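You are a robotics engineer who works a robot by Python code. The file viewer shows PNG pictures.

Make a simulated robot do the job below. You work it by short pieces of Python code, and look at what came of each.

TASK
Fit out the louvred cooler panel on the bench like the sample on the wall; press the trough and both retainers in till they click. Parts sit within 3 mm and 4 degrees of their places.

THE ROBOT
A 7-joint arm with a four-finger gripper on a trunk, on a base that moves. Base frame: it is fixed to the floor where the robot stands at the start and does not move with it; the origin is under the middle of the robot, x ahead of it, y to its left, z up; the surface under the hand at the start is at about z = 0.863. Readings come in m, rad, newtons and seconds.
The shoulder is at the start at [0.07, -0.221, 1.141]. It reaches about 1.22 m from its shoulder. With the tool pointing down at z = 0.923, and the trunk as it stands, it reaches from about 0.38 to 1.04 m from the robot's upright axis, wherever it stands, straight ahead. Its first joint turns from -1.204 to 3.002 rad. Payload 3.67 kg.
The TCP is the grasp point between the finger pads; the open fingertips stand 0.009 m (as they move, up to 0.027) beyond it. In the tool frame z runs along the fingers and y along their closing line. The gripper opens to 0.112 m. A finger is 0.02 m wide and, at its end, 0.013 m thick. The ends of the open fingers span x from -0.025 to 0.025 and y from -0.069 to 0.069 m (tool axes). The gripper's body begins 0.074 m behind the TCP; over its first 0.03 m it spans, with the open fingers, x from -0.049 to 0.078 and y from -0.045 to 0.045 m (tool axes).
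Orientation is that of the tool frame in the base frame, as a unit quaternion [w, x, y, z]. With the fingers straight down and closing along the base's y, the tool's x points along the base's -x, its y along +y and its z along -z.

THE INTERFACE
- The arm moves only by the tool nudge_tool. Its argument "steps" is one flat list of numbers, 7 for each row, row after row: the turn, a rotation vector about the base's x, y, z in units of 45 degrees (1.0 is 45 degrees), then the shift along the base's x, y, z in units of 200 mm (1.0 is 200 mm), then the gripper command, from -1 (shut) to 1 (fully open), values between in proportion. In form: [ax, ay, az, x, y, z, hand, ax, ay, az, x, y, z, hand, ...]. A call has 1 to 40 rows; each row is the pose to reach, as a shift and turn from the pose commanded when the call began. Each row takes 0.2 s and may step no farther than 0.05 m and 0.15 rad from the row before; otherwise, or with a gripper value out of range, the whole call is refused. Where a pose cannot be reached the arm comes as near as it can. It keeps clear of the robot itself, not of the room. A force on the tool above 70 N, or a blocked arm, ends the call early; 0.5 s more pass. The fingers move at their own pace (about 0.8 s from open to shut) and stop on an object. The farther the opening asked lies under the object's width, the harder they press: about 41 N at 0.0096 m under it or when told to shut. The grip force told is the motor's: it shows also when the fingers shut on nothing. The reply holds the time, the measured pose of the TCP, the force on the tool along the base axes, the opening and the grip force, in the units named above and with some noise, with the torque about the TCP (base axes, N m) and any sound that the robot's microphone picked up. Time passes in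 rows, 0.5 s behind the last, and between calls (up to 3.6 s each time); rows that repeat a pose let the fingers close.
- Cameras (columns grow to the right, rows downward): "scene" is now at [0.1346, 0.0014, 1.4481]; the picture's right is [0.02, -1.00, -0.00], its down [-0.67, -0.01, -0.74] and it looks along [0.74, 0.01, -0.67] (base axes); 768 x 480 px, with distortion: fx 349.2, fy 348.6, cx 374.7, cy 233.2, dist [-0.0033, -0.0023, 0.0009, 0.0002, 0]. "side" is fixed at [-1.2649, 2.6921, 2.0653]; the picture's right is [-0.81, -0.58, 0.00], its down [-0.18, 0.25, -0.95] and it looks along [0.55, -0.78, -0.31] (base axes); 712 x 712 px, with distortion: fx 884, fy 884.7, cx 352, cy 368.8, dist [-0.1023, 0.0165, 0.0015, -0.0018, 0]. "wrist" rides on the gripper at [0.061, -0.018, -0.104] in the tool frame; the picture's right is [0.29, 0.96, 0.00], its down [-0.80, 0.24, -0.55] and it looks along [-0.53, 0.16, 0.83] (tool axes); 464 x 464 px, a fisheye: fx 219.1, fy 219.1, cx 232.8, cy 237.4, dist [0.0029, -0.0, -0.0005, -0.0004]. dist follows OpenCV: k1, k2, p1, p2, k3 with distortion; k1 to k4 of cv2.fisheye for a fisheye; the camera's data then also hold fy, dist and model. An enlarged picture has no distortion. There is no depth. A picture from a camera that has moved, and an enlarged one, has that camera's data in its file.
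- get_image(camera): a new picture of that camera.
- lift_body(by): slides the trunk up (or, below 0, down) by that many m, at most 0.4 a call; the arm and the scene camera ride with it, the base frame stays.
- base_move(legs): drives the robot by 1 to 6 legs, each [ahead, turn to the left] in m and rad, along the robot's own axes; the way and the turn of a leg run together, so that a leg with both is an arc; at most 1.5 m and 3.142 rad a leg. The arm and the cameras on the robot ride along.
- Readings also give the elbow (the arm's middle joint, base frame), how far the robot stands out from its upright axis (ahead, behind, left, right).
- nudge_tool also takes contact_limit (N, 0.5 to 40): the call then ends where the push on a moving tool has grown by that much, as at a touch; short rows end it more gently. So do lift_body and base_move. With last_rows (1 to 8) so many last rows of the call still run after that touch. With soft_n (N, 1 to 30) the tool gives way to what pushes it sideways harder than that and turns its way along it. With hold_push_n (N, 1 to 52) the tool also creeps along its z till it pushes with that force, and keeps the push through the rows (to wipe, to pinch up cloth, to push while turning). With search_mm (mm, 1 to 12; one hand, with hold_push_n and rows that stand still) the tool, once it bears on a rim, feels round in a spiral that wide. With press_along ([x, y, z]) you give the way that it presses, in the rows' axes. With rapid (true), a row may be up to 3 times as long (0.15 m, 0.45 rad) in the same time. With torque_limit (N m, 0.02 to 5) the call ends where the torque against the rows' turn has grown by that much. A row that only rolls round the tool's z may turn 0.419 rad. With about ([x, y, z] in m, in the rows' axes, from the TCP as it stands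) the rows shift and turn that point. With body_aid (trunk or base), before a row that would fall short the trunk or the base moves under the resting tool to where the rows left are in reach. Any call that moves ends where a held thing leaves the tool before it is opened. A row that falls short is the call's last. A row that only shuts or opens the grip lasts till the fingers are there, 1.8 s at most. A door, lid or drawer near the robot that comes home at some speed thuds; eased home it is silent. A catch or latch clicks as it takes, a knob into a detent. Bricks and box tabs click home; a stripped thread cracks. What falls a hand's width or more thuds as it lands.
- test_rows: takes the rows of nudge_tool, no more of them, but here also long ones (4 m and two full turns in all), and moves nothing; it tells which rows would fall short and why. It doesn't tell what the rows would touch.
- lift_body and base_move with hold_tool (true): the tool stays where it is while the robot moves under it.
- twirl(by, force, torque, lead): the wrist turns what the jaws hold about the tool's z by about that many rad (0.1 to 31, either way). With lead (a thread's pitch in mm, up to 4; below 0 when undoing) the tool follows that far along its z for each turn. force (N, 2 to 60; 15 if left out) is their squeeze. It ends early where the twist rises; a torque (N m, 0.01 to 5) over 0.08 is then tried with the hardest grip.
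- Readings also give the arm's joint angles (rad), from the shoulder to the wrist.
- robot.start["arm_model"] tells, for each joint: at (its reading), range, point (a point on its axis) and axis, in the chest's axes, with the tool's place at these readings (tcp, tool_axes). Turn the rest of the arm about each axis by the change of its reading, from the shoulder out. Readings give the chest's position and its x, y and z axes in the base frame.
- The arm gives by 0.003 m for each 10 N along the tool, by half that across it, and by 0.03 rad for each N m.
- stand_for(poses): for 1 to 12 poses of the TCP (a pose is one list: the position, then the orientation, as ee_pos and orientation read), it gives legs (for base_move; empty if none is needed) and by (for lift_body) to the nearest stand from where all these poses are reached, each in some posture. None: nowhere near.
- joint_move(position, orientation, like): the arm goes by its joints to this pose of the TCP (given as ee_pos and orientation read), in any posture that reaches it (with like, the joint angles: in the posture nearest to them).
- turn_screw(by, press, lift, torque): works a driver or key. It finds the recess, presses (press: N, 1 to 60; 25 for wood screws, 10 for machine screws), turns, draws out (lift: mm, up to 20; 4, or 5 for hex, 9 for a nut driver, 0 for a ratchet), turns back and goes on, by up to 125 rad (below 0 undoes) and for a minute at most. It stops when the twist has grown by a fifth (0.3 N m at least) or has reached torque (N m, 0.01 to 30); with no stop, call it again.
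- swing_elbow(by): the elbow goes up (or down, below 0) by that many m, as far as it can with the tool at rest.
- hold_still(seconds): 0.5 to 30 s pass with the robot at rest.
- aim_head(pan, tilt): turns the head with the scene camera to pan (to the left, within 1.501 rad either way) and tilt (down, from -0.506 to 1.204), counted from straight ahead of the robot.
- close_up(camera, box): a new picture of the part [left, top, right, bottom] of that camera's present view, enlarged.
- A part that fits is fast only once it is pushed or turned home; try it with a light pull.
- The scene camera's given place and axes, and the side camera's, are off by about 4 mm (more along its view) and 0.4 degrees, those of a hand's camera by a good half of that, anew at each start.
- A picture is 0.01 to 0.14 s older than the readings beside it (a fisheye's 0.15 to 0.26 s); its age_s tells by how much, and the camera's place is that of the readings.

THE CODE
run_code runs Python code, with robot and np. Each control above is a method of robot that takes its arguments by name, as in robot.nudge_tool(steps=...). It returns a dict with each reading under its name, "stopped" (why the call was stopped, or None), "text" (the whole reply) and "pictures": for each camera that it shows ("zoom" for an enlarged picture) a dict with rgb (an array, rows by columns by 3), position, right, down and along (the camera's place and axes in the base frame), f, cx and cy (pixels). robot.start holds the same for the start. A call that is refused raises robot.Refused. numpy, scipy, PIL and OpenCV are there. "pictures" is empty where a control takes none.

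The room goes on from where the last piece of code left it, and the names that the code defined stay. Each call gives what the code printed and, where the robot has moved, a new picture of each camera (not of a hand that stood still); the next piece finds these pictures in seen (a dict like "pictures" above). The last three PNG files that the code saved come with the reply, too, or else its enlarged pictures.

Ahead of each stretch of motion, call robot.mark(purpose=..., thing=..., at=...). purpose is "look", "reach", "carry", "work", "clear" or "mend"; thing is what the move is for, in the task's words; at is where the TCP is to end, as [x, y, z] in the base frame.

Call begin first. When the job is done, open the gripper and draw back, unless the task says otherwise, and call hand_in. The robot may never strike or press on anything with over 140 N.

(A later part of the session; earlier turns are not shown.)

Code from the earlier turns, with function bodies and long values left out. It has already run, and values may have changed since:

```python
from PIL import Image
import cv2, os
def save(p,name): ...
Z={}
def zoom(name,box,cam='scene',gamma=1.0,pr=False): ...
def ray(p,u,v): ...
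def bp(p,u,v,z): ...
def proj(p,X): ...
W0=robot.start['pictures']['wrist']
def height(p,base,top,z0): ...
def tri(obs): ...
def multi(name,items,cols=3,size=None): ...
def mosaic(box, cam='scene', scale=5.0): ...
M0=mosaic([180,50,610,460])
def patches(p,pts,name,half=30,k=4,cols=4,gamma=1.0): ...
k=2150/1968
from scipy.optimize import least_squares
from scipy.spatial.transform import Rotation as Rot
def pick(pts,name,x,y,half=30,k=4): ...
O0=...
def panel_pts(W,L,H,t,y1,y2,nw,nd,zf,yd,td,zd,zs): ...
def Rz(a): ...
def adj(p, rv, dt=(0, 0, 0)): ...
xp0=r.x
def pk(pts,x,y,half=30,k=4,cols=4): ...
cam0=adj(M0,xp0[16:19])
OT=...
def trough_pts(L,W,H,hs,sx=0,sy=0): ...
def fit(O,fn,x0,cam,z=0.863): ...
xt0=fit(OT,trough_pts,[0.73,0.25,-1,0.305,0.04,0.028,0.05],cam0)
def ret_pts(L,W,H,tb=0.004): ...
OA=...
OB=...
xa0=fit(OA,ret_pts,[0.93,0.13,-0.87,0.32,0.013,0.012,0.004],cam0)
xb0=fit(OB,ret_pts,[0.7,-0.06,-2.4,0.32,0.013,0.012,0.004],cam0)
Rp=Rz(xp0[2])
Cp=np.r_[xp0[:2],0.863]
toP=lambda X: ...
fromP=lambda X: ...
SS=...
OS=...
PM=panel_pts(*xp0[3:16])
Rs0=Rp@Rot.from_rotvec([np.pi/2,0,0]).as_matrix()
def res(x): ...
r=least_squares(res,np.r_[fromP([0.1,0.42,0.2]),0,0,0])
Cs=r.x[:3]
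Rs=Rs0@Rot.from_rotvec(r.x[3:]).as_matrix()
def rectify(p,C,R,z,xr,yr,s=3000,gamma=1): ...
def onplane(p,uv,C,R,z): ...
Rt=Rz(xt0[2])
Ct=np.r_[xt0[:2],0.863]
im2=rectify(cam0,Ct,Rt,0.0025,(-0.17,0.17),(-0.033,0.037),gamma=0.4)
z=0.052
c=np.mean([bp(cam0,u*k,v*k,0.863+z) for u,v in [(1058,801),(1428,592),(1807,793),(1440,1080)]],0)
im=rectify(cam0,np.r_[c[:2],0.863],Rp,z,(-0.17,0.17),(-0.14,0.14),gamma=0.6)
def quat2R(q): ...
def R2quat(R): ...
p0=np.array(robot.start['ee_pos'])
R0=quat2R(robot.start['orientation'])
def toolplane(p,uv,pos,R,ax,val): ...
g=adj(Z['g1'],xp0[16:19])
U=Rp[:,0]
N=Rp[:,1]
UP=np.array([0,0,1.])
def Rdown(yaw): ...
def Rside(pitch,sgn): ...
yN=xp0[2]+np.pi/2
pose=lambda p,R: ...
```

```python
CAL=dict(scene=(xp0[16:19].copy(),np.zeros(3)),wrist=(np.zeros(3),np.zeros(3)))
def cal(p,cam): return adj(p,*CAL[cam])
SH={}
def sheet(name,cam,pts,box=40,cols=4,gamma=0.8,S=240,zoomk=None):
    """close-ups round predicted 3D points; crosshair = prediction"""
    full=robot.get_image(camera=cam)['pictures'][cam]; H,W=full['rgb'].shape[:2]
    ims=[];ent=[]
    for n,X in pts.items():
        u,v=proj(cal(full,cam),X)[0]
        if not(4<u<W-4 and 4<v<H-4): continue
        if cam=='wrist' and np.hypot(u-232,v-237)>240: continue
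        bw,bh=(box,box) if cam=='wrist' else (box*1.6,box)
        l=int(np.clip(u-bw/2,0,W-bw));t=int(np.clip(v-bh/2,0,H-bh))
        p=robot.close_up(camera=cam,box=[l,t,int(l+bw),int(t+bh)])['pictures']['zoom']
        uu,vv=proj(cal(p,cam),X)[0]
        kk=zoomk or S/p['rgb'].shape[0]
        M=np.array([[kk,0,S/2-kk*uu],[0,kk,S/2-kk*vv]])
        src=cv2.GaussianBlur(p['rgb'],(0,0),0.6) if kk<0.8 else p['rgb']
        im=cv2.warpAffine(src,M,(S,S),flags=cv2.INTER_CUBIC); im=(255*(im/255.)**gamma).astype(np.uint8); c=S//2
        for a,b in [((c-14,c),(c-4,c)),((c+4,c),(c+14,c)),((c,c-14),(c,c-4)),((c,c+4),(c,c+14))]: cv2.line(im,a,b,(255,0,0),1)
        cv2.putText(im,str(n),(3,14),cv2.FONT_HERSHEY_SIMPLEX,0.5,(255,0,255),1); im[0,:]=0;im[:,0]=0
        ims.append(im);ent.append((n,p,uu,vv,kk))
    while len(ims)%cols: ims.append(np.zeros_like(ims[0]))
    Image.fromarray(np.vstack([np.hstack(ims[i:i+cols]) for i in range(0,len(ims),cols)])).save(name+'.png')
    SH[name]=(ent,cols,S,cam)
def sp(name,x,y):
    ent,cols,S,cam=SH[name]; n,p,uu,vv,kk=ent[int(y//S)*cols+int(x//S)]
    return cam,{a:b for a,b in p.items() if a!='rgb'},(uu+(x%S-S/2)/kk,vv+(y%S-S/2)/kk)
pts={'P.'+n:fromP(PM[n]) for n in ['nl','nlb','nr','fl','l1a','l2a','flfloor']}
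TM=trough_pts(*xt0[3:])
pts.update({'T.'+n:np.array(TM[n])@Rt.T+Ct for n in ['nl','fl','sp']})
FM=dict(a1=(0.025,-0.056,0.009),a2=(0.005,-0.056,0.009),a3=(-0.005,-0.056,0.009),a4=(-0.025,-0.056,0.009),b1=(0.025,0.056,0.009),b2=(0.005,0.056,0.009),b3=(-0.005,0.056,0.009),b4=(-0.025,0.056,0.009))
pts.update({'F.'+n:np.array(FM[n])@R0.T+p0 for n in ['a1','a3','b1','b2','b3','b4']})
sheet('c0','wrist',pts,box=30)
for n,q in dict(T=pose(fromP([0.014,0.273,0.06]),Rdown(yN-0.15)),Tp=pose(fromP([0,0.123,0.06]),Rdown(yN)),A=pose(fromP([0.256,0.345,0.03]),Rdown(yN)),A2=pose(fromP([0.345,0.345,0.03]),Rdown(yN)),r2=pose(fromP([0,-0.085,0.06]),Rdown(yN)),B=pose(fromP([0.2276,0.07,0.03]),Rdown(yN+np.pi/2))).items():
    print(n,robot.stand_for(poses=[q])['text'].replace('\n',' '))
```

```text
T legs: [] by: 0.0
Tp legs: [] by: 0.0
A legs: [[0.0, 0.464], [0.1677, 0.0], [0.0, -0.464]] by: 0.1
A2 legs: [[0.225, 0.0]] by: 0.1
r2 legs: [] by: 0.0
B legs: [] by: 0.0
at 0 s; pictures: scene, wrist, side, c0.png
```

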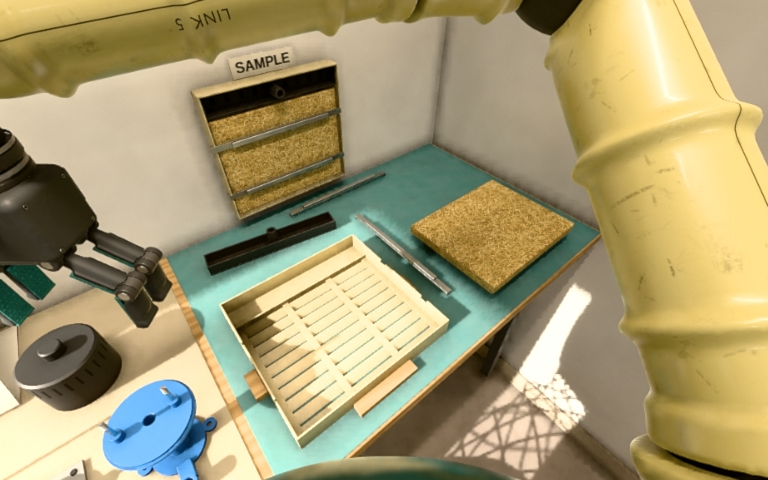

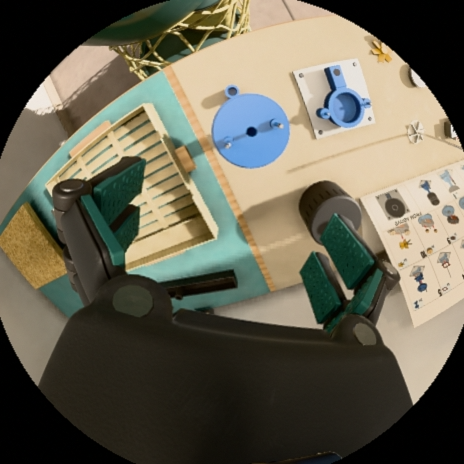

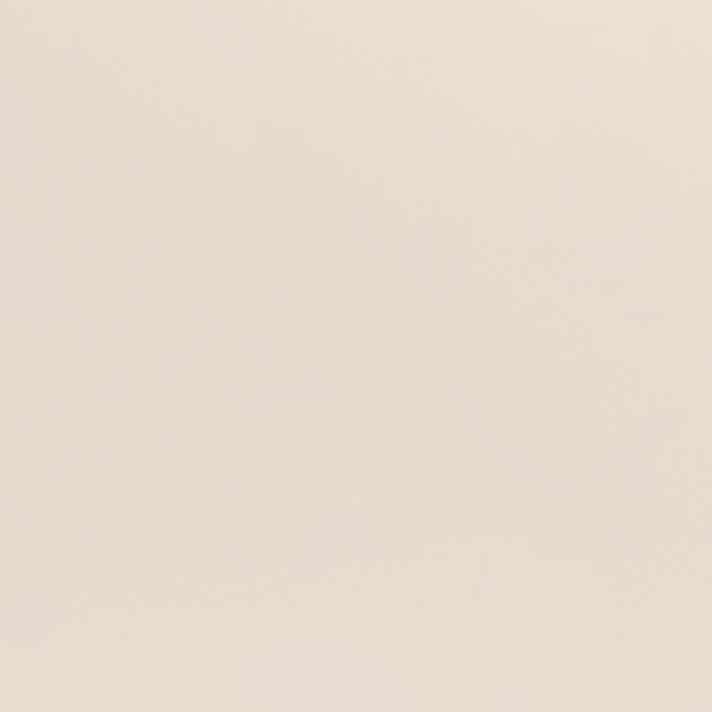

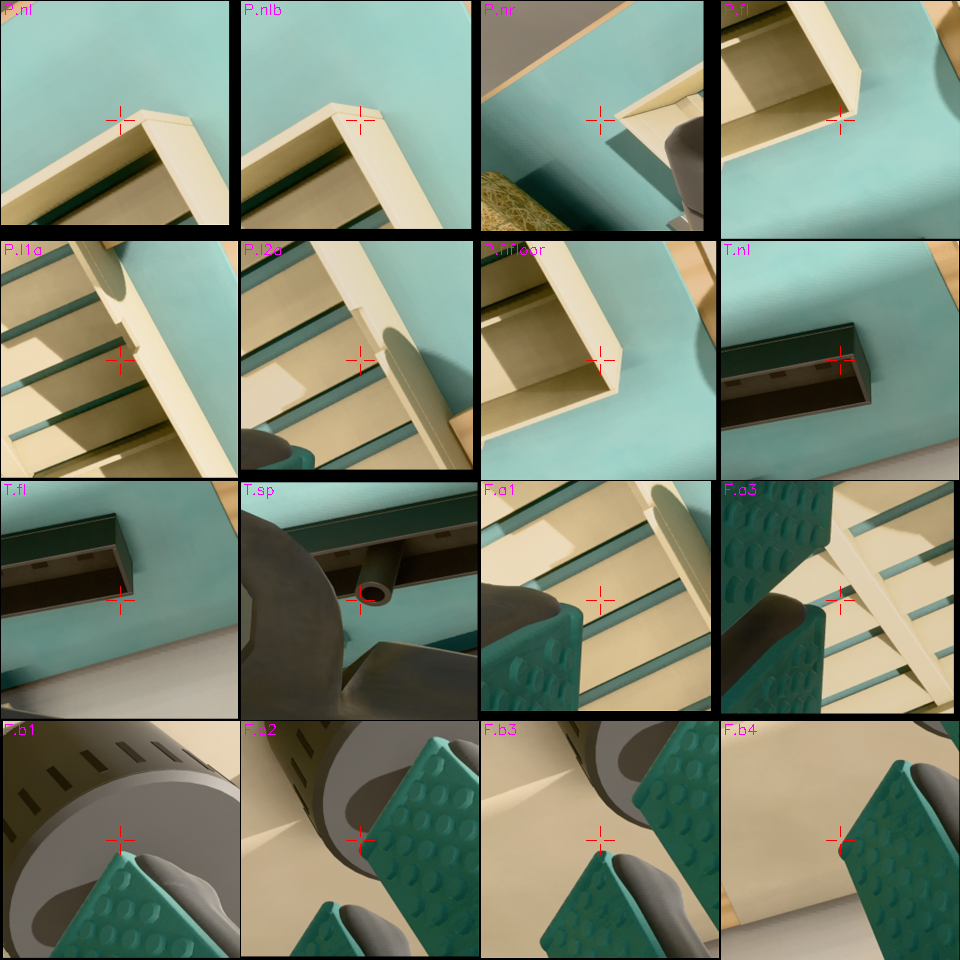

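```python
def bare(p): return {a:b for a,b in p.items() if a!='rgb'}
OBS=[]  # (name, cam, camdict, uv, sigma_rad, extra)
for pre,O in (('P.',O0),('T.',OT),('A.',OA),('B.',OB),('S.',OS)):
    for n,uv in O.items(): OBS.append((pre+n,'scene',bare(M0),uv,0.0004,None))
def add(sheetname,d,sig=0.0012,extra=None):
    for n,xy in d.items():
        cam,p,uv=sp(sheetname,*xy); OBS.append((n,cam,p,uv,sig,extra))
add('c0',{'P.nl':(141,109),'P.nlb':(381,112),'P.nr':(614,115),'P.fl':(855,116),'P.flb':(861,69),'P.l1a':(139,353),'P.l1b':(121,321),'P.l2a':(381,353),'T.nl':(852,354),'T.nlb':(854,323),'T.fl':(133,594),'T.sp':(373,593.5)})
add('c0',{'F.a1':(584,608),'F.b1':(121,848),'F.b2':(358,847),'F.b3':(601,848),'F.b4':(837,849)},0.005,(p0,R0))
for n,uv in dict(a1=(535,452),b1=(113,447),b2=(170,384),b3=(195,354),b4=(246,300)).items(): OBS.append(('F.'+n,'scene',bare(Z['g1']),uv,0.002,(p0,R0)))
PAR=dict(sr=xp0[16:19].copy(),st=np.zeros(3),wr=np.zeros(3),wt=np.zeros(3),z=np.array([0.863]),P=xp0[:3].copy(),Pd=xp0[3:16].copy(),T=xt0[:3].copy(),Td=xt0[3:].copy(),A=xa0[:3].copy(),B=xb0[:3].copy(),Rd=xb0[3:].copy(),S=np.r_[Cs,xp0[2]],F=np.zeros(3))
def unpack(x):
    d={};i=0
    for n,v in PAR.items(): d[n]=x[i:i+len(v)];i+=len(v)
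    return d
RX90=Rot.from_rotvec([np.pi/2,0,0]).as_matrix()
def point(d,n,extra=None,cache=None):
    o,q=n.split('.')
    if cache is None: cache={}
    if o not in cache:
        if o=='P': cache[o]=(panel_pts(*d['Pd']),Rz(d['P'][2]),np.r_[d['P'][:2],d['z']])
        elif o=='S': cache[o]=(panel_pts(*d['Pd']),Rz(d['S'][3])@RX90,d['S'][:3])
        elif o=='T': cache[o]=(trough_pts(*d['Td']),Rz(d['T'][2]),np.r_[d['T'][:2],d['z']])
        elif o in 'AB': cache[o]=(ret_pts(*d['Rd']),Rz(d[o][2]),np.r_[d[o][:2],d['z']])
    if o=='F':
        f=np.array(FM[q]); f=f+[0,np.sign(f[1])*d['F'][0],d['F'][1]]
        return extra[1]@f+extra[0]
    M,R,C=cache[o]; return R@np.array(M[q])+C
def camray(p,uv):
    q=dict(p);q['right'],q['down'],q['along']=np.eye(3);q['position']=np.zeros(3)
    return ray(q,*uv)[1]
def BA(show=True):
    global Rp,Cp,PM,U,N,yN
    pre=[]
    for n,cam,p,uv,sig,ex in OBS:
        q=adj(p,[0,0,0]);C=np.stack([q['right'],q['down'],q['along']],1);r=camray(p,uv)
        e1=np.cross([0,1,0],r);e1/=np.linalg.norm(e1);e2=np.cross(r,e1)
        pre.append((n,cam,C,np.array(p['position']),np.stack([e1,e2]),sig,ex))
    def res(x):
        d=unpack(x);out=[];cache={}
        RR=dict(scene=(Rot.from_rotvec(d['sr']).as_matrix(),d['st']),wrist=(Rot.from_rotvec(d['wr']).as_matrix(),d['wt']))
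        for n,cam,C,o,E,sig,ex in pre:
            X=point(d,n,ex,cache);R,t=RR[cam]
            v=((X-o)@C-t)@R; out.append(E@v/np.linalg.norm(v)/sig)
        return np.r_[np.concatenate(out),d['sr']/0.007,d['st']/[0.004,0.004,0.007],d['wr']/0.004,d['wt']/[0.0023,0.0023,0.004],(d['z']-0.863)/0.02,d['F']/0.001]
    x0=np.concatenate(list(PAR.values()))
    r=least_squares(res,x0,loss='soft_l1',f_scale=2.0,x_scale=0.001)
    d=unpack(r.x); sd=unpack(np.sqrt(np.diag(np.linalg.pinv(r.jac.T@r.jac))))
    for n in PAR: PAR[n]=d[n].copy()
    CAL['scene']=(d['sr'],d['st']);CAL['wrist']=(d['wr'],d['wt'])
    Rp=Rz(d['P'][2]);Cp=np.r_[d['P'][:2],d['z']];PM=panel_pts(*d['Pd']);U=Rp[:,0];N=Rp[:,1];yN=d['P'][2]+np.pi/2
    if show:
        for n in PAR: print(n,np.round(d[n]*1000,1),'+-',np.round(sd[n]*1000,1))
        e=r.fun[:2*len(OBS)].reshape(-1,2)
        print('rms',e.std(),[(i,OBS[i][0],OBS[i][1],np.round(e[i],1)) for i in range(len(e)) if np.abs(e[i]).max()>2.3])
BA()

# ---- motion helpers
from scipy.ndimage import gaussian_filter1d
from scipy.spatial.transform import Slerp
LAST=robot.start; GW=0.112
def cur(): return np.array(LAST['ee_pos']),quat2R(LAST['orientation'])
def gcmd(w): return float(np.clip(w/0.056-1,-1,1))
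def plan(wps,v=0.04,w=0.12,blend=0.03,start=None,g0=None,ease=True):
    p0_,R0_=start or cur(); g0=GW if g0 is None else g0
    P=[p0_]+[np.array(a[0]) for a in wps];RR=[R0_]+[a[1] for a in wps];G=[g0]+[a[2] for a in wps]
    cost=[max(np.linalg.norm(P[i+1]-P[i])/v,np.linalg.norm(Rot.from_matrix(RR[i+1]@RR[i].T).as_rotvec())/w,abs(G[i+1]-G[i])/0.028,1e-3) for i in range(len(wps))]
    s=np.r_[0,np.cumsum(cost)];n=600;t=np.linspace(0,s[-1],n)
    X=np.stack([np.interp(t,s,np.array(P)[:,i]) for i in range(3)],1)-p0_
    rv=(Slerp(s,Rot.from_matrix(np.array(RR)))(t)*Rot.from_matrix(R0_).inv()).as_rotvec()
    D=np.c_[rv,X]
    if blend and len(wps)>1:
        sg=min(blend/v/s[-1]*n,n/5);m=n-1
        E=np.r_[2*D[0]-D[m:0:-1],D,2*D[-1]-D[-2:-m-2:-1]]
        D=gaussian_filter1d(E,sg,axis=0)[m:m+n]
    g=np.interp(t,s,G)
    nr=int(np.ceil(s[-1]))+(2 if ease and s[-1]>0.5 else 0)
    sp_=np.ones(nr)
    if ease and nr>2:
        sp_=np.minimum(1,np.minimum(np.arange(nr)+0.75,np.arange(nr)[::-1]+0.75)/2.5)
    tt=np.cumsum(sp_)/sp_.sum()*s[-1]
    rows=np.stack([np.interp(tt,t,D[:,i]) for i in range(6)]+[[gcmd(a) for a in np.interp(tt,t,g)]],1)
    rows[:,:3]/=np.pi/4;rows[:,3:6]/=0.2
    return rows
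def report(r):
    p=np.array(r['ee_pos']);R=quat2R(r['orientation'])
    print('t',r['time_s'],'stop:',r['stopped'],'| P',np.round(toP(p)*1000,1),'x',R[:,0]@Rp,'z',R[:,2]@Rp,'| F',np.round(np.array(r['force'])@Rp,1),'M',np.round(np.array(r['torque'])@Rp,2),'w',r['gripper_width'],r['grasp_force'],{a:b for a,b in r.items() if a not in robot.start and a!='pictures'})
def run(rows,**kw):
    global LAST,GW
    r=robot.nudge_tool(steps=[float(a) for a in np.ravel(rows)],**kw);LAST=r;GW=(rows[-1][6]+1)*0.056;report(r);return r
def go(wps,v=0.04,w=0.12,blend=0.03,hold=0,ease=True,**kw):
    rows=plan(wps,v,w,blend,ease=ease)
    if hold: rows=np.r_[rows,[rows[-1]]*hold]
    return run(rows,**kw)
def test(wps,**kw):
    rows=plan(wps,**kw);print(len(rows),robot.test_rows(steps=[float(a) for a in rows.ravel()])['text'])
def mark(purpose,thing,at): robot.mark(purpose=purpose,thing=thing,at=[float(a) for a in at])
spg=point(PAR,'T.sp');RT=Rdown(PAR['T'][2]+np.pi/2)
test([(spg+[0,0,0.09],RT,0.05),(spg+[0,0,0.01],RT,0.05)])
test([(fromP([0.256,0.345,0.1]),Rdown(yN),0.05),(fromP([0.256,0.345,0.03]),Rdown(yN),0.05),(fromP([0.345,0.345,0.03]),Rdown(yN),0.05)])
```

```text
sr [-4.2 -4.5  3.7] +- [0.9 2.4 2.1]
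st [-4.7  4.1 -5.1] +- [2.9 1.3 3.2]
wr [-0.8 -0.5 -0.8] +- [1.6 2.3 2.6]
wt [ 1.  -1.1  0.1] +- [0.5 0.7 1.4]
z [856.] +- [4.3]
P [ 509.6   97.  -875. ] +- [2.6 2.  3.1]
Pd [316.1 299.3  43.4   2.4  37.6 -86.1  15.8   8.2   8.4  98.7   2.9  17.5   7.8] +- [3.5 3.3 0.6 0.1 0.4 0.9 0.2 0.3 0.6 1.2 0.5 0.6 0.7]
T [  730.6   263.  -1022.8] +- [4.9 1.4 3.4]
Td [308.8  43.7  27.9  50.2] +- [3.4 0.7 0.5 0.8]
A [ 943.1  122.3 -877.1] +- [7.3 2.4 3.4]
B [  712.6   -33.8 -2451.3] +- [4.8 3.4 3.3]
Rd [324.9  13.8  10.6   3.3] +- [3.6 0.3 0.4 0.4]
S [ 908.5  258.4 1049.9 -875.2] +- [6.8 1.8 2.4 3.5]
F [ 0.8 -0.2  0. ] +- [0.6 1.  1. ]
rms 0.5742305495815702 []
15 every row is in reach
23 every row is in reach
at 0 s; pictures: scene, wrist, side
```

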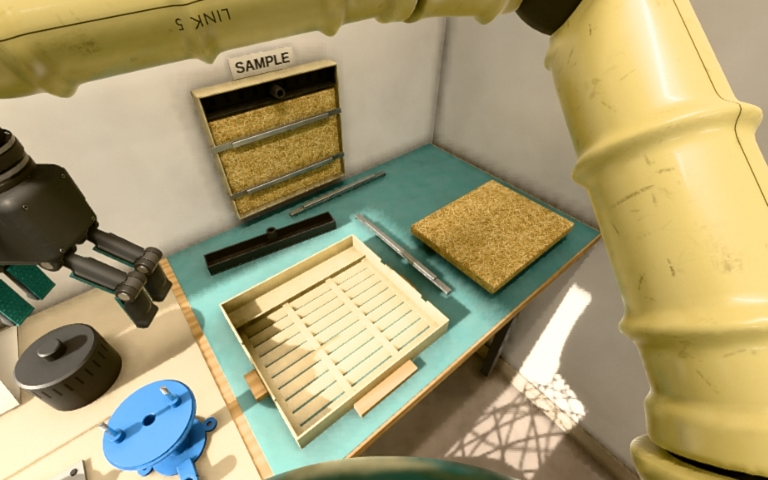

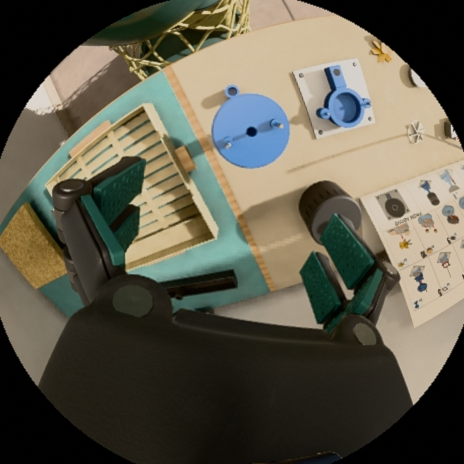

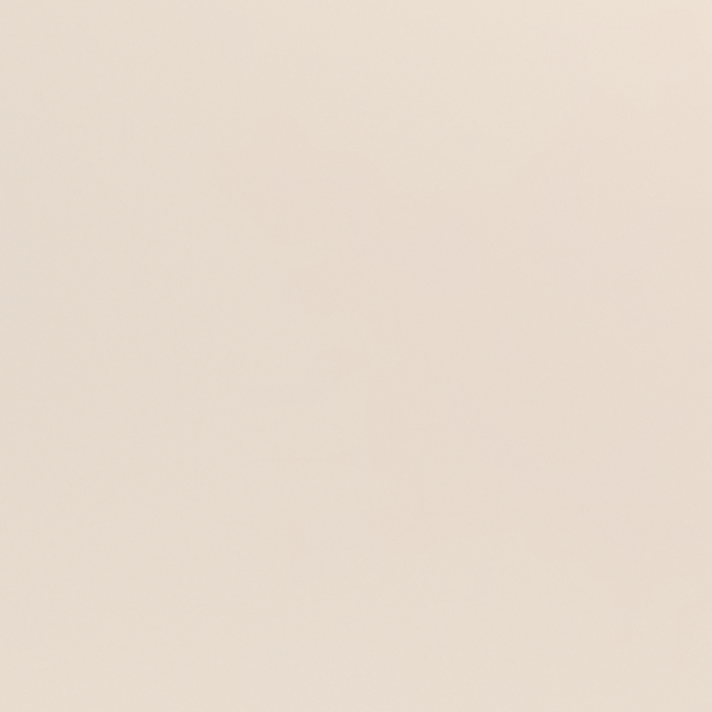

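```python
mark('reach','trough',spg+[0,0,0.009])
r=go([(fromP([-0.075,0.17,0.205]),RT,0.112)])
print(r['text'])
pts={n:point(PAR,n) for n in ['P.fl','P.fr','P.nl','P.nr','P.n1a','P.n2a','P.l1a','P.l2a','P.divn','P.frfloor','T.nl','T.fl','T.nr','T.fr','T.sp','A.nl','A.nr','B.nl','B.nr','S.nl','S.nr']}
sheet('c1','wrist',pts,box=20,cols=5)
```

```text
t 2.7 stop: None | P [-72.3 168.8 205.6] x [-0.9893  0.1456  0.0035] z [-0.0037 -0.0014 -1.    ] | F [0.9 0.6 0.2] M [ 0.02  0.01 -0.01] w 0.1121 0.1 {"joints allow a turn about the tool's z of": [3.491, -2.443]}
time_s: 2.7
ee_pos: [0.5928, 0.2608, 1.0616]
orientation: [-0.002, 0.489, 0.873, 0.0]
force: [1.0, -0.3, 0.2]
torque: [0.02, -0.01, -0.01]
gripper_width: 0.1121
grasp_force: 0.1
joint angles: [2.042, 0.044, 1.356, 1.67, 2.033, 1.354, -0.599]
elbow: [0.5371, -0.2084, 1.3697]
joints allow a turn about the tool's z of: [3.491, -2.443]
trunk travel left (down, up): [-0.589, 0.251]
robot x, y, heading: [0.0007, -0.0008, -0.002]
stands out: [0.671, 0.28, 0.327, 0.3]
chest position: [0.0009, -0.001, 1.1417]
chest axes: [[1.0, 0.0, -0.0002], [0.0, 1.0, 0.0], [0.0002, 0.0, 1.0]]
head pan, tilt: [0.017, 0.735]
at 3 s; pictures: scene, wrist, side, c1.png
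```

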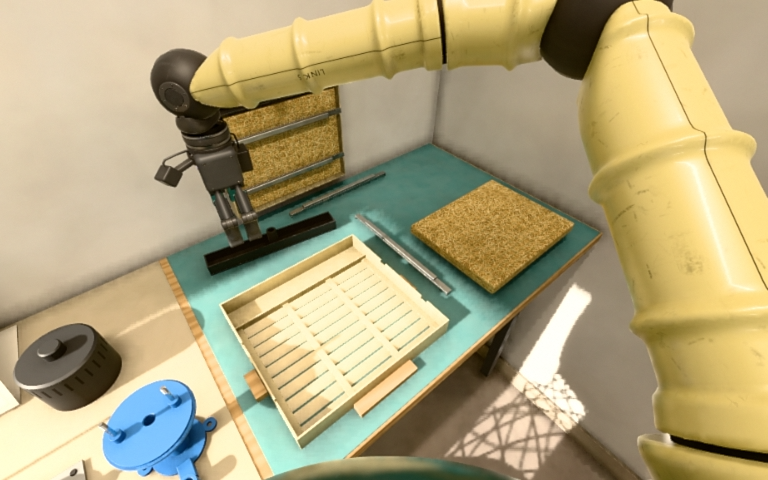

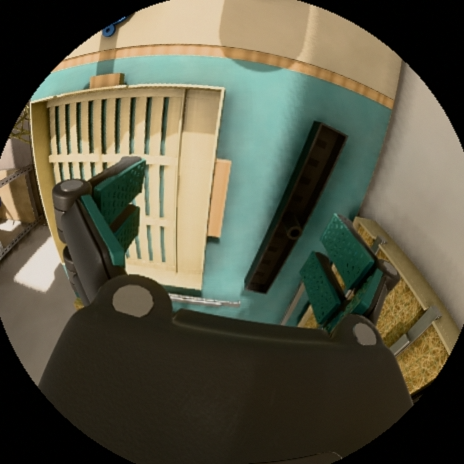

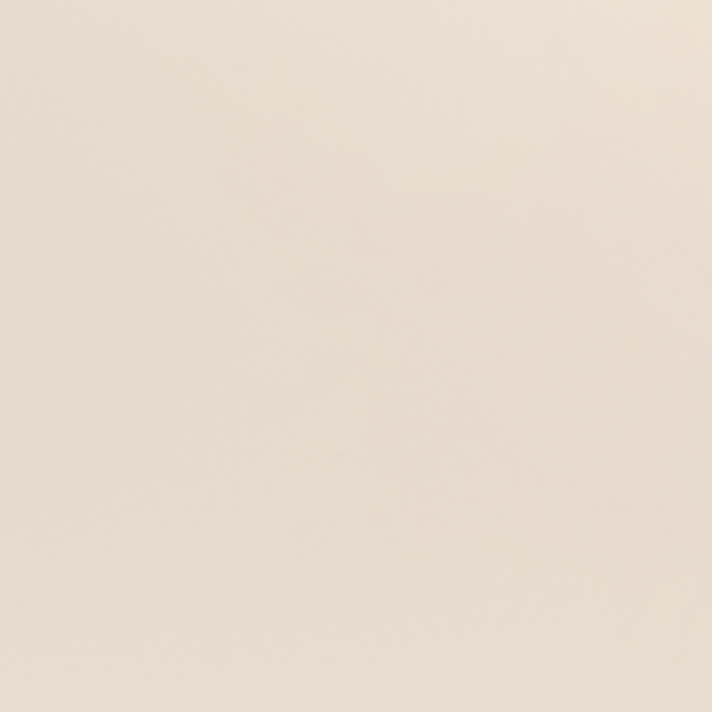

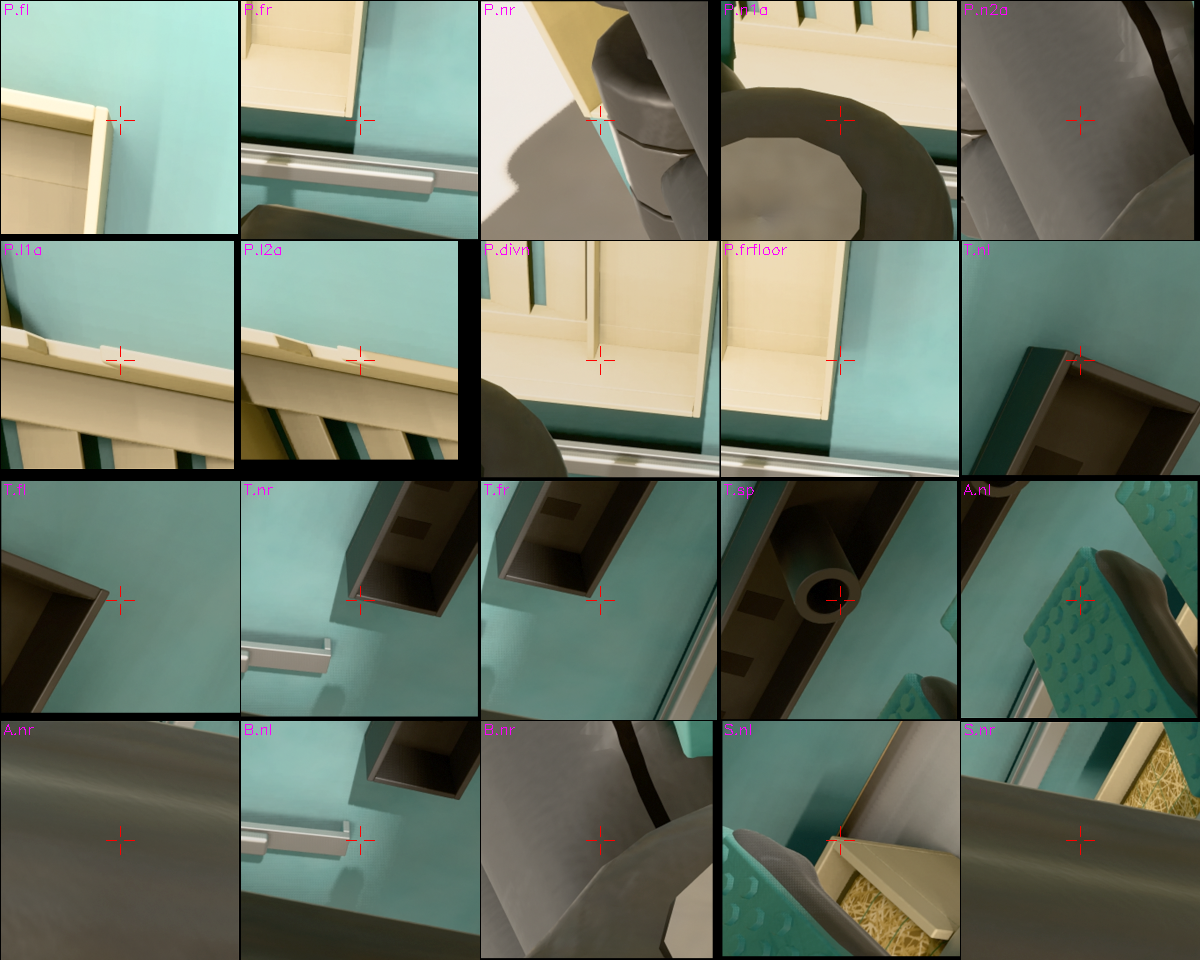

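```python
add('c1',{'P.fl':(108,108),'P.fli':(92,120),'P.fr':(353,118),'P.nr':(588,120),'P.l1a':(103,346),'P.l1b':(23,330),'P.l2a':(341,346),'P.l2b':(279,334),'P.divn':(592,359),'T.nl':(1066,349),'T.nlb':(1027,346),'T.fl':(109,592),'T.nr':(351,597),'T.fr':(591,597),'T.sp':(828,596),'B.nl':(349,837),'B.fl':(346,856),'B.nlb':(349,821),'S.nl':(832,836)},0.001)
BA()
for i in range(3):
    r=robot.get_image(camera='wrist'); print({a:b for a,b in r.items() if a in('ee_pos','orientation','time_s','force')},r['pictures']['wrist']['position'],r['pictures']['wrist']['along'])
print(LAST['pictures']['wrist']['position'],LAST['pictures']['wrist']['along'])
zoom('h1',[140,40,270,255],gamma=0.6); zoom('h2',[205,195,275,255],gamma=0.6)
```

```text
sr [-5.7 -2.6  5.2] +- [0.8 1.7 1.5]
st [-8.8  5.1 -1.8] +- [0.9 1.  1. ]
wr [ 0.9 -0.5  1.7] +- [1.  1.3 1.9]
wt [ 1.  -0.9  0.4] +- [0.5 0.6 1.1]
z [860.5] +- [1.4]
P [ 505.9   99.1 -877.6] +- [0.3 0.2 2.1]
Pd [312.2 295.7  42.3   2.5  37.1 -85.   15.6   8.1   7.4  97.5   2.6  16.7   6.8] +- [0.5 0.5 0.3 0.1 0.2 0.2 0.2 0.3 0.6 0.3 0.5 0.5 0.6]
T [  723.4   262.  -1025.8] +- [0.7 0.5 2.2]
Td [304.4  43.3  27.6  49.8] +- [0.6 0.3 0.3 0.4]
A [ 932.1  122.7 -880.9] +- [0.9 1.  2.6]
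B [  704.8   -30.7 -2452.4] +- [0.5 0.7 2.4]
Rd [319.7  13.6  10.6   3.3] +- [0.6 0.3 0.3 0.4]
S [ 900.4  257.1 1050.7 -878.2] +- [1.1 0.9 1.3 2.5]
F [ 0.5 -0.3  0. ] +- [0.4 1.  1. ]
rms 0.7562780404435592 [(66, 'P.fl', 'wrist', array([ 0.7, -2.4])), (90, 'P.l1b', 'wrist', array([2.5, 0.4]))]
{} [0.5452 0.3024 1.1647] [ 0.4111 -0.369  -0.8336]
{} [0.5452 0.3024 1.1647] [ 0.4111 -0.369  -0.8336]
{} [0.5452 0.3024 1.1647] [ 0.4111 -0.369  -0.8336]
Traceback (most recent call last):
  File "code18", line 6, in <module>
    print(LAST['pictures']['wrist']['position'],LAST['pictures']['wrist']['along'])
          ~~~~~~~~~~~~~~~~^^^^^^^^^
KeyError: 'wrist'
at 3 s; pictures: none, as the robot has not moved
```

```python
zoom('h1',[140,40,270,255],gamma=0.6); zoom('h2',[205,195,275,255],gamma=0.6)
p1,R1=cur()
W1=robot.get_image(camera='wrist')['pictures']['wrist']
def camR(p):
    q=adj(p,[0,0,0]);return np.stack([q['right'],q['down'],q['along']],1)
print((W1['position']-p1)@R1,(W0['position']-p0)@R0)
print(R1.T@camR(W1));print(R0.T@camR(W0))
h=cal(Z['h1'],'scene'); im=np.array(Image.open('h1.png'))
for zc,rad in [(-0.2215,0.05),(-0.166,0.04),(-0.1,0.045),(0,0.002)]:
    c=p1+R1[:,2]*zc; uv=proj(h,c)[0]; d=c-h['position'];dist=np.linalg.norm(d);d/=dist
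    e1=np.cross(d,UP);e1/=np.linalg.norm(e1);e2=np.cross(d,e1)
    a=np.linspace(0,2*np.pi,60);X=c+rad*(np.outer(np.cos(a),e1)+np.outer(np.sin(a),e2))
    cv2.polylines(im,[proj(h,X).round().astype(np.int32)],True,(255,0,0),1)
Image.fromarray(im).save('h1.png')
print('sample',[toP(point(PAR,'S.'+n)) for n in ('nl','nr','fl','fr','nrb')]); print('spigot',toP(point(PAR,'T.sp')),'A',toP(np.r_[PAR['A'][:2],PAR['z']]),'B',toP(np.r_[PAR['B'][:2],PAR['z']]))
```

```text
[ 0.0607 -0.0191 -0.1029] [ 0.0602 -0.02   -0.1039]
[[ 0.2882 -0.796  -0.5323]
 [ 0.9576  0.2401  0.1594]
 [ 0.0009 -0.5556  0.8314]]
[[ 0.2901 -0.7963 -0.5308]
 [ 0.957   0.2416  0.1606]
 [ 0.0004 -0.5546  0.8321]]
sample [array([-0.0257,  0.3622,  0.0423]), array([0.2865, 0.3621, 0.0423]), array([-0.0257,  0.3622,  0.338 ]), array([0.2865, 0.3621, 0.338 ]), array([0.2866, 0.4043, 0.0423])]
spigot [0.0137 0.2714 0.0498] A [0.2542 0.3429 0.    ] B [0.2269 0.07   0.    ]
at 3 s; pictures: h2.png, h1.png
```

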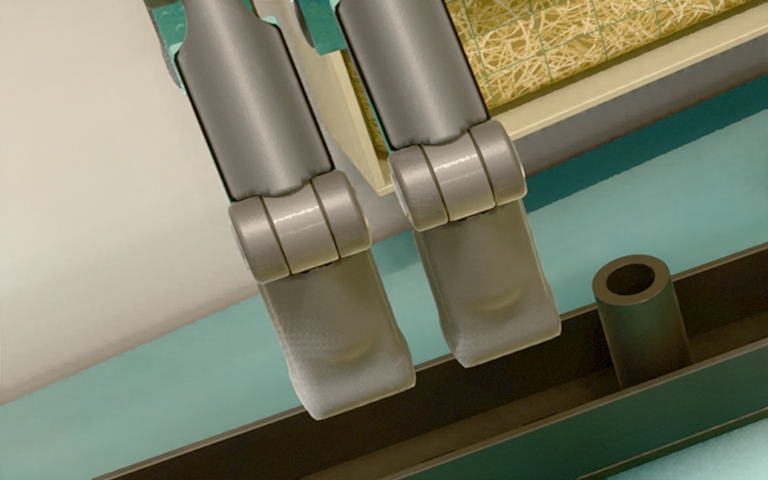

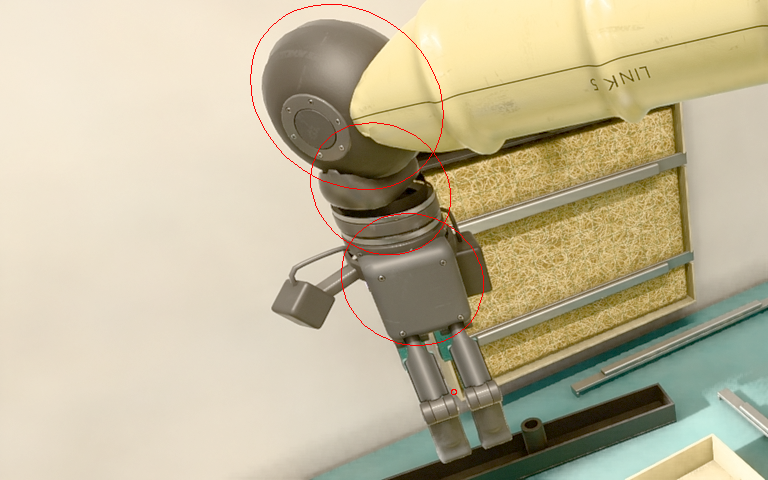

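```python
MS=[(R0.T@camR(W0),(W0['position']-p0)@R0),(R1.T@camR(W1),(W1['position']-p1)@R1)]
CM=np.array([0.0608,-0.0184,-0.1037]); RM=Rot.from_matrix([m[0] for m in MS]).mean().as_matrix()
def toolof(W):
    R=camR(W)@RM.T; return np.array(W['position'])-R@CM,R
def cur(): return toolof(robot.get_image(camera='wrist')['pictures']['wrist'])
def report(r):
    W=robot.get_image(camera='wrist')['pictures']['wrist'];p,R=toolof(W)
    Rr=quat2R(r['orientation']);MS.append((Rr.T@camR(W),(W['position']-np.array(r['ee_pos']))@Rr))
    print('t',r['time_s'],'stop:',r['stopped'],'| P',np.round(toP(p)*1000,1),'read',np.round(toP(r['ee_pos'])*1000,1),'x',R[:,0]@Rp,'z',R[:,2]@Rp,'\n   F',np.round(np.array(r['force'])@Rp,1),'M',np.round(np.array(r['torque'])@Rp,2),'w',r['gripper_width'],r['grasp_force'],'q',r['joint angles'],{a:b for a,b in r.items() if a not in robot.start and a!='pictures' and 'joints allow' not in a})
OBS[:]=[(n,c,p,uv,s,toolof(W0) if ex is not None else None) for n,c,p,uv,s,ex in OBS]
BA(False)
spg=point(PAR,'T.sp');RT=Rdown(PAR['T'][2]+np.pi/2)
mark('reach','trough',spg+[0,0,0.009])
r=go([(spg+[0,0,0.047],RT,0.046)])
print(toP(spg))
pts={n:point(PAR,n) for n in ['P.fl','P.fr','P.l1a','P.l2a','T.nl','T.fl','T.sp','A.nl','S.nl','P.flb']}
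def tipz(w): return -0.074+np.sqrt(0.055**2-(w/2+0.010-0.0255)**2)+0.046
def fpts(names):
    p,R=cur();w=LAST['gripper_width']
    return {'F.'+n:p+R@np.array([FM[n][0],np.sign(FM[n][1])*w/2,tipz(w)]) for n in names}
pts.update(fpts(['a1','b1']))
sheet('c2','wrist',pts,box=26,cols=4)
zoom('wz',[170,150,300,280],cam='wrist',gamma=0.6)
```

```text
t 4.6 stop: None | P [ 13.  272.   95.8] read [ 11.3 270.7  95.4] x [-0.9894  0.145  -0.0016] z [ 0.0013 -0.0019 -1.    ] 
   F [-0.1 -0.2  0.4] M [ 0.03  0.   -0.02] w 0.0461 0.1 q [1.876, -0.012, 1.25, 1.398, 1.937, 1.323, -0.806] {}
[0.0136 0.2699 0.0496]
at 5 s; pictures: scene, wrist, side, c2.png, wz.png
```

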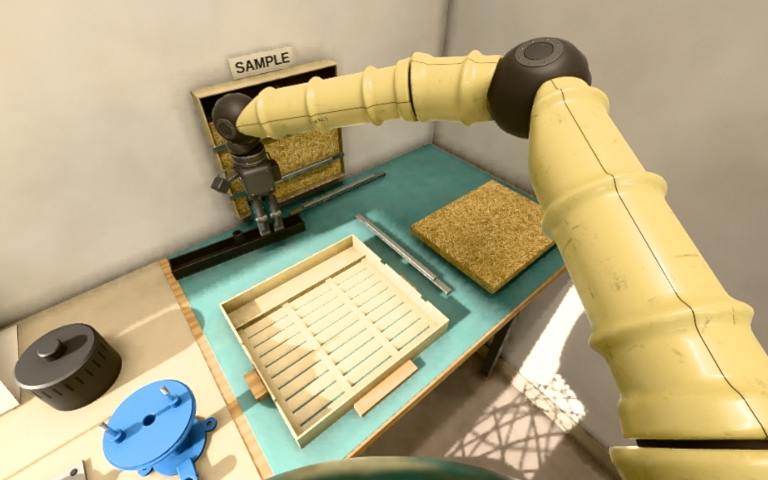

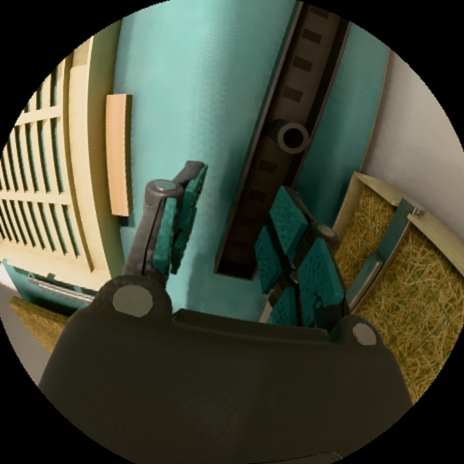

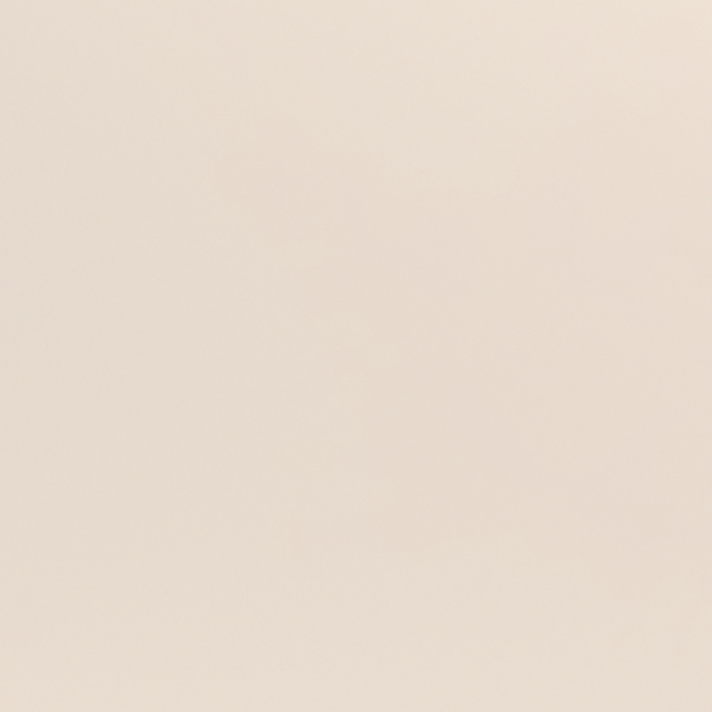

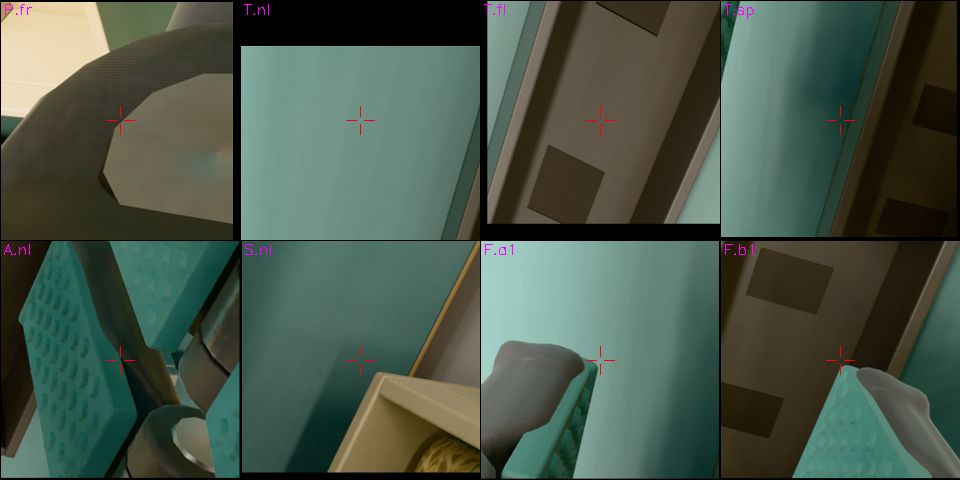

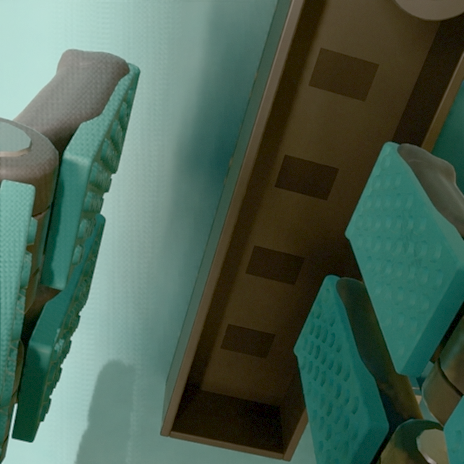

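```python
print(LAST['text'])
W2=robot.get_image(camera='wrist')['pictures']['wrist'];print(W2['position'],W2['age_s'],toP(cur()[0]))
S2=robot.get_image(camera='scene')['pictures']['scene'];print(S2['position'],S2['along'])
w=cal(W2,'wrist');zb=PAR['z'][0]
s_=bp(w,293,138,zb+0.0497);e_=(bp(w,216,272,zb+0.0276)+bp(w,252,279,zb+0.0276))/2
yaw=np.arctan2(*(e_-s_)[[1,0]]);print(toP(s_),toP(e_),np.degrees(yaw-PAR['P'][2]))
PAR['V']=np.r_[s_[:2],yaw]
_point=point
def point(d,n,extra=None,cache=None):
    o,q=n.split('.')
    if o=='V': return Rz(d['V'][2])@np.array(trough_pts(*d['Td'])[q])+np.r_[d['V'][:2],d['z']]
    return _point(d,n,extra,cache)
sheet('c3','scene',{n:point(PAR,n) for n in ['V.nl','V.fl','V.nr','V.fr','V.sp','P.fl','P.nr','P.nl','A.nr','B.nl','B.nr','S.nl']},box=24,gamma=0.7)
sheet('c4','wrist',{n:point(PAR,n) for n in ['V.nr','V.fr','V.sp','S.nl','S.l2a','P.n1a','P.n2a','P.divn']},box=36,gamma=0.7)
```

```text
time_s: 4.6
ee_pos: [0.7209, 0.2634, 0.9575]
orientation: [0.001, 0.489, 0.872, -0.001]
force: [-0.2, -0.1, 0.4]
torque: [0.02, -0.02, -0.02]
gripper_width: 0.0461
grasp_force: 0.1
joint angles: [1.876, -0.012, 1.25, 1.398, 1.937, 1.323, -0.806]
elbow: [0.5671, -0.18, 1.2885]
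joints allow a turn about the tool's z of: [4.189, -2.269]
trunk travel left (down, up): [-0.589, 0.251]
robot x, y, heading: [0.0007, -0.0008, -0.002]
stands out: [0.774, 0.28, 0.329, 0.3]
chest position: [0.0007, -0.0011, 1.1417]
chest axes: [[1.0, 0.0, -0.0001], [0.0, 1.0, 0.0001], [0.0001, -0.0001, 1.0]]
head pan, tilt: [0.017, 0.735]
[0.6756 0.3054 1.0615] 0.225 [0.013  0.272  0.0958]
[0.1346 0.0013 1.4481] [ 0.7415  0.0136 -0.6708]
[-0.0377  0.3049  0.0497] [0.1113 0.2874 0.0276] -6.704283003809946
at 5 s; pictures: c3.png, c4.png
```

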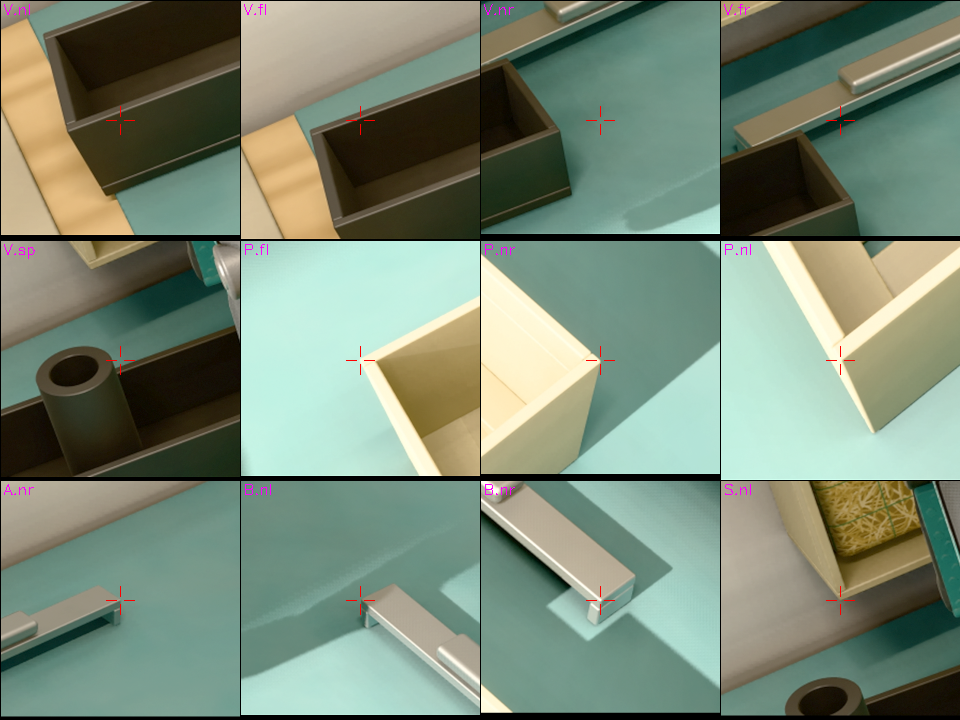

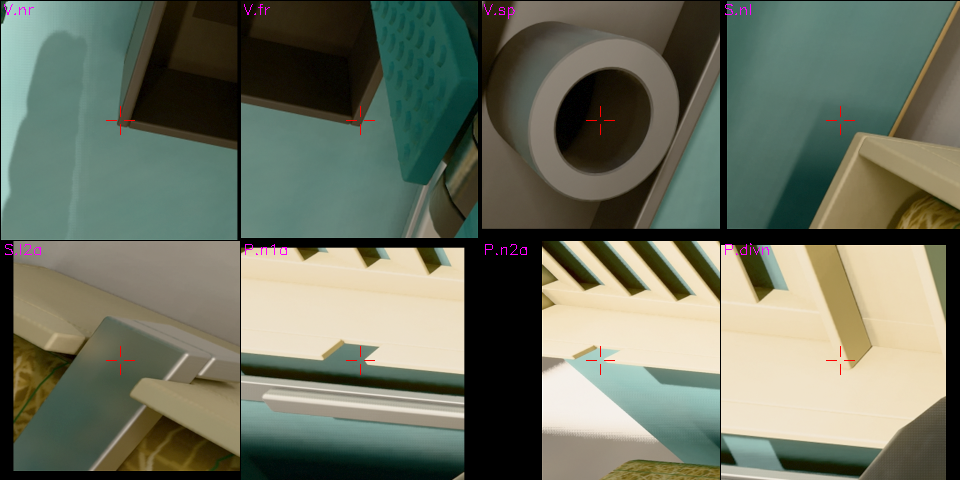

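```python
mark('look','trough',cur()[0])
LAST=robot.hold_still(seconds=0.8);report(LAST)
W2=robot.get_image(camera='wrist')['pictures']['wrist'];print(W2['position'],W2['age_s'])
```

```text
t 5.5 stop: None | P [ 13.  272.   95.8] read [ 11.5 270.7  95.6] x [-0.9894  0.1452 -0.002 ] z [ 0.0018 -0.0015 -1.    ] 
   F [-0.6 -0.9  0.9] M [-0.02  0.03 -0.01] w 0.0461 0.0 q [1.876, -0.012, 1.25, 1.4, 1.936, 1.323, -0.805] {'mean force': [0.05, -0.16, 0.03]}
[0.6756 0.3054 1.0615] 0.193
at 6 s; pictures: scene, wrist, side
```

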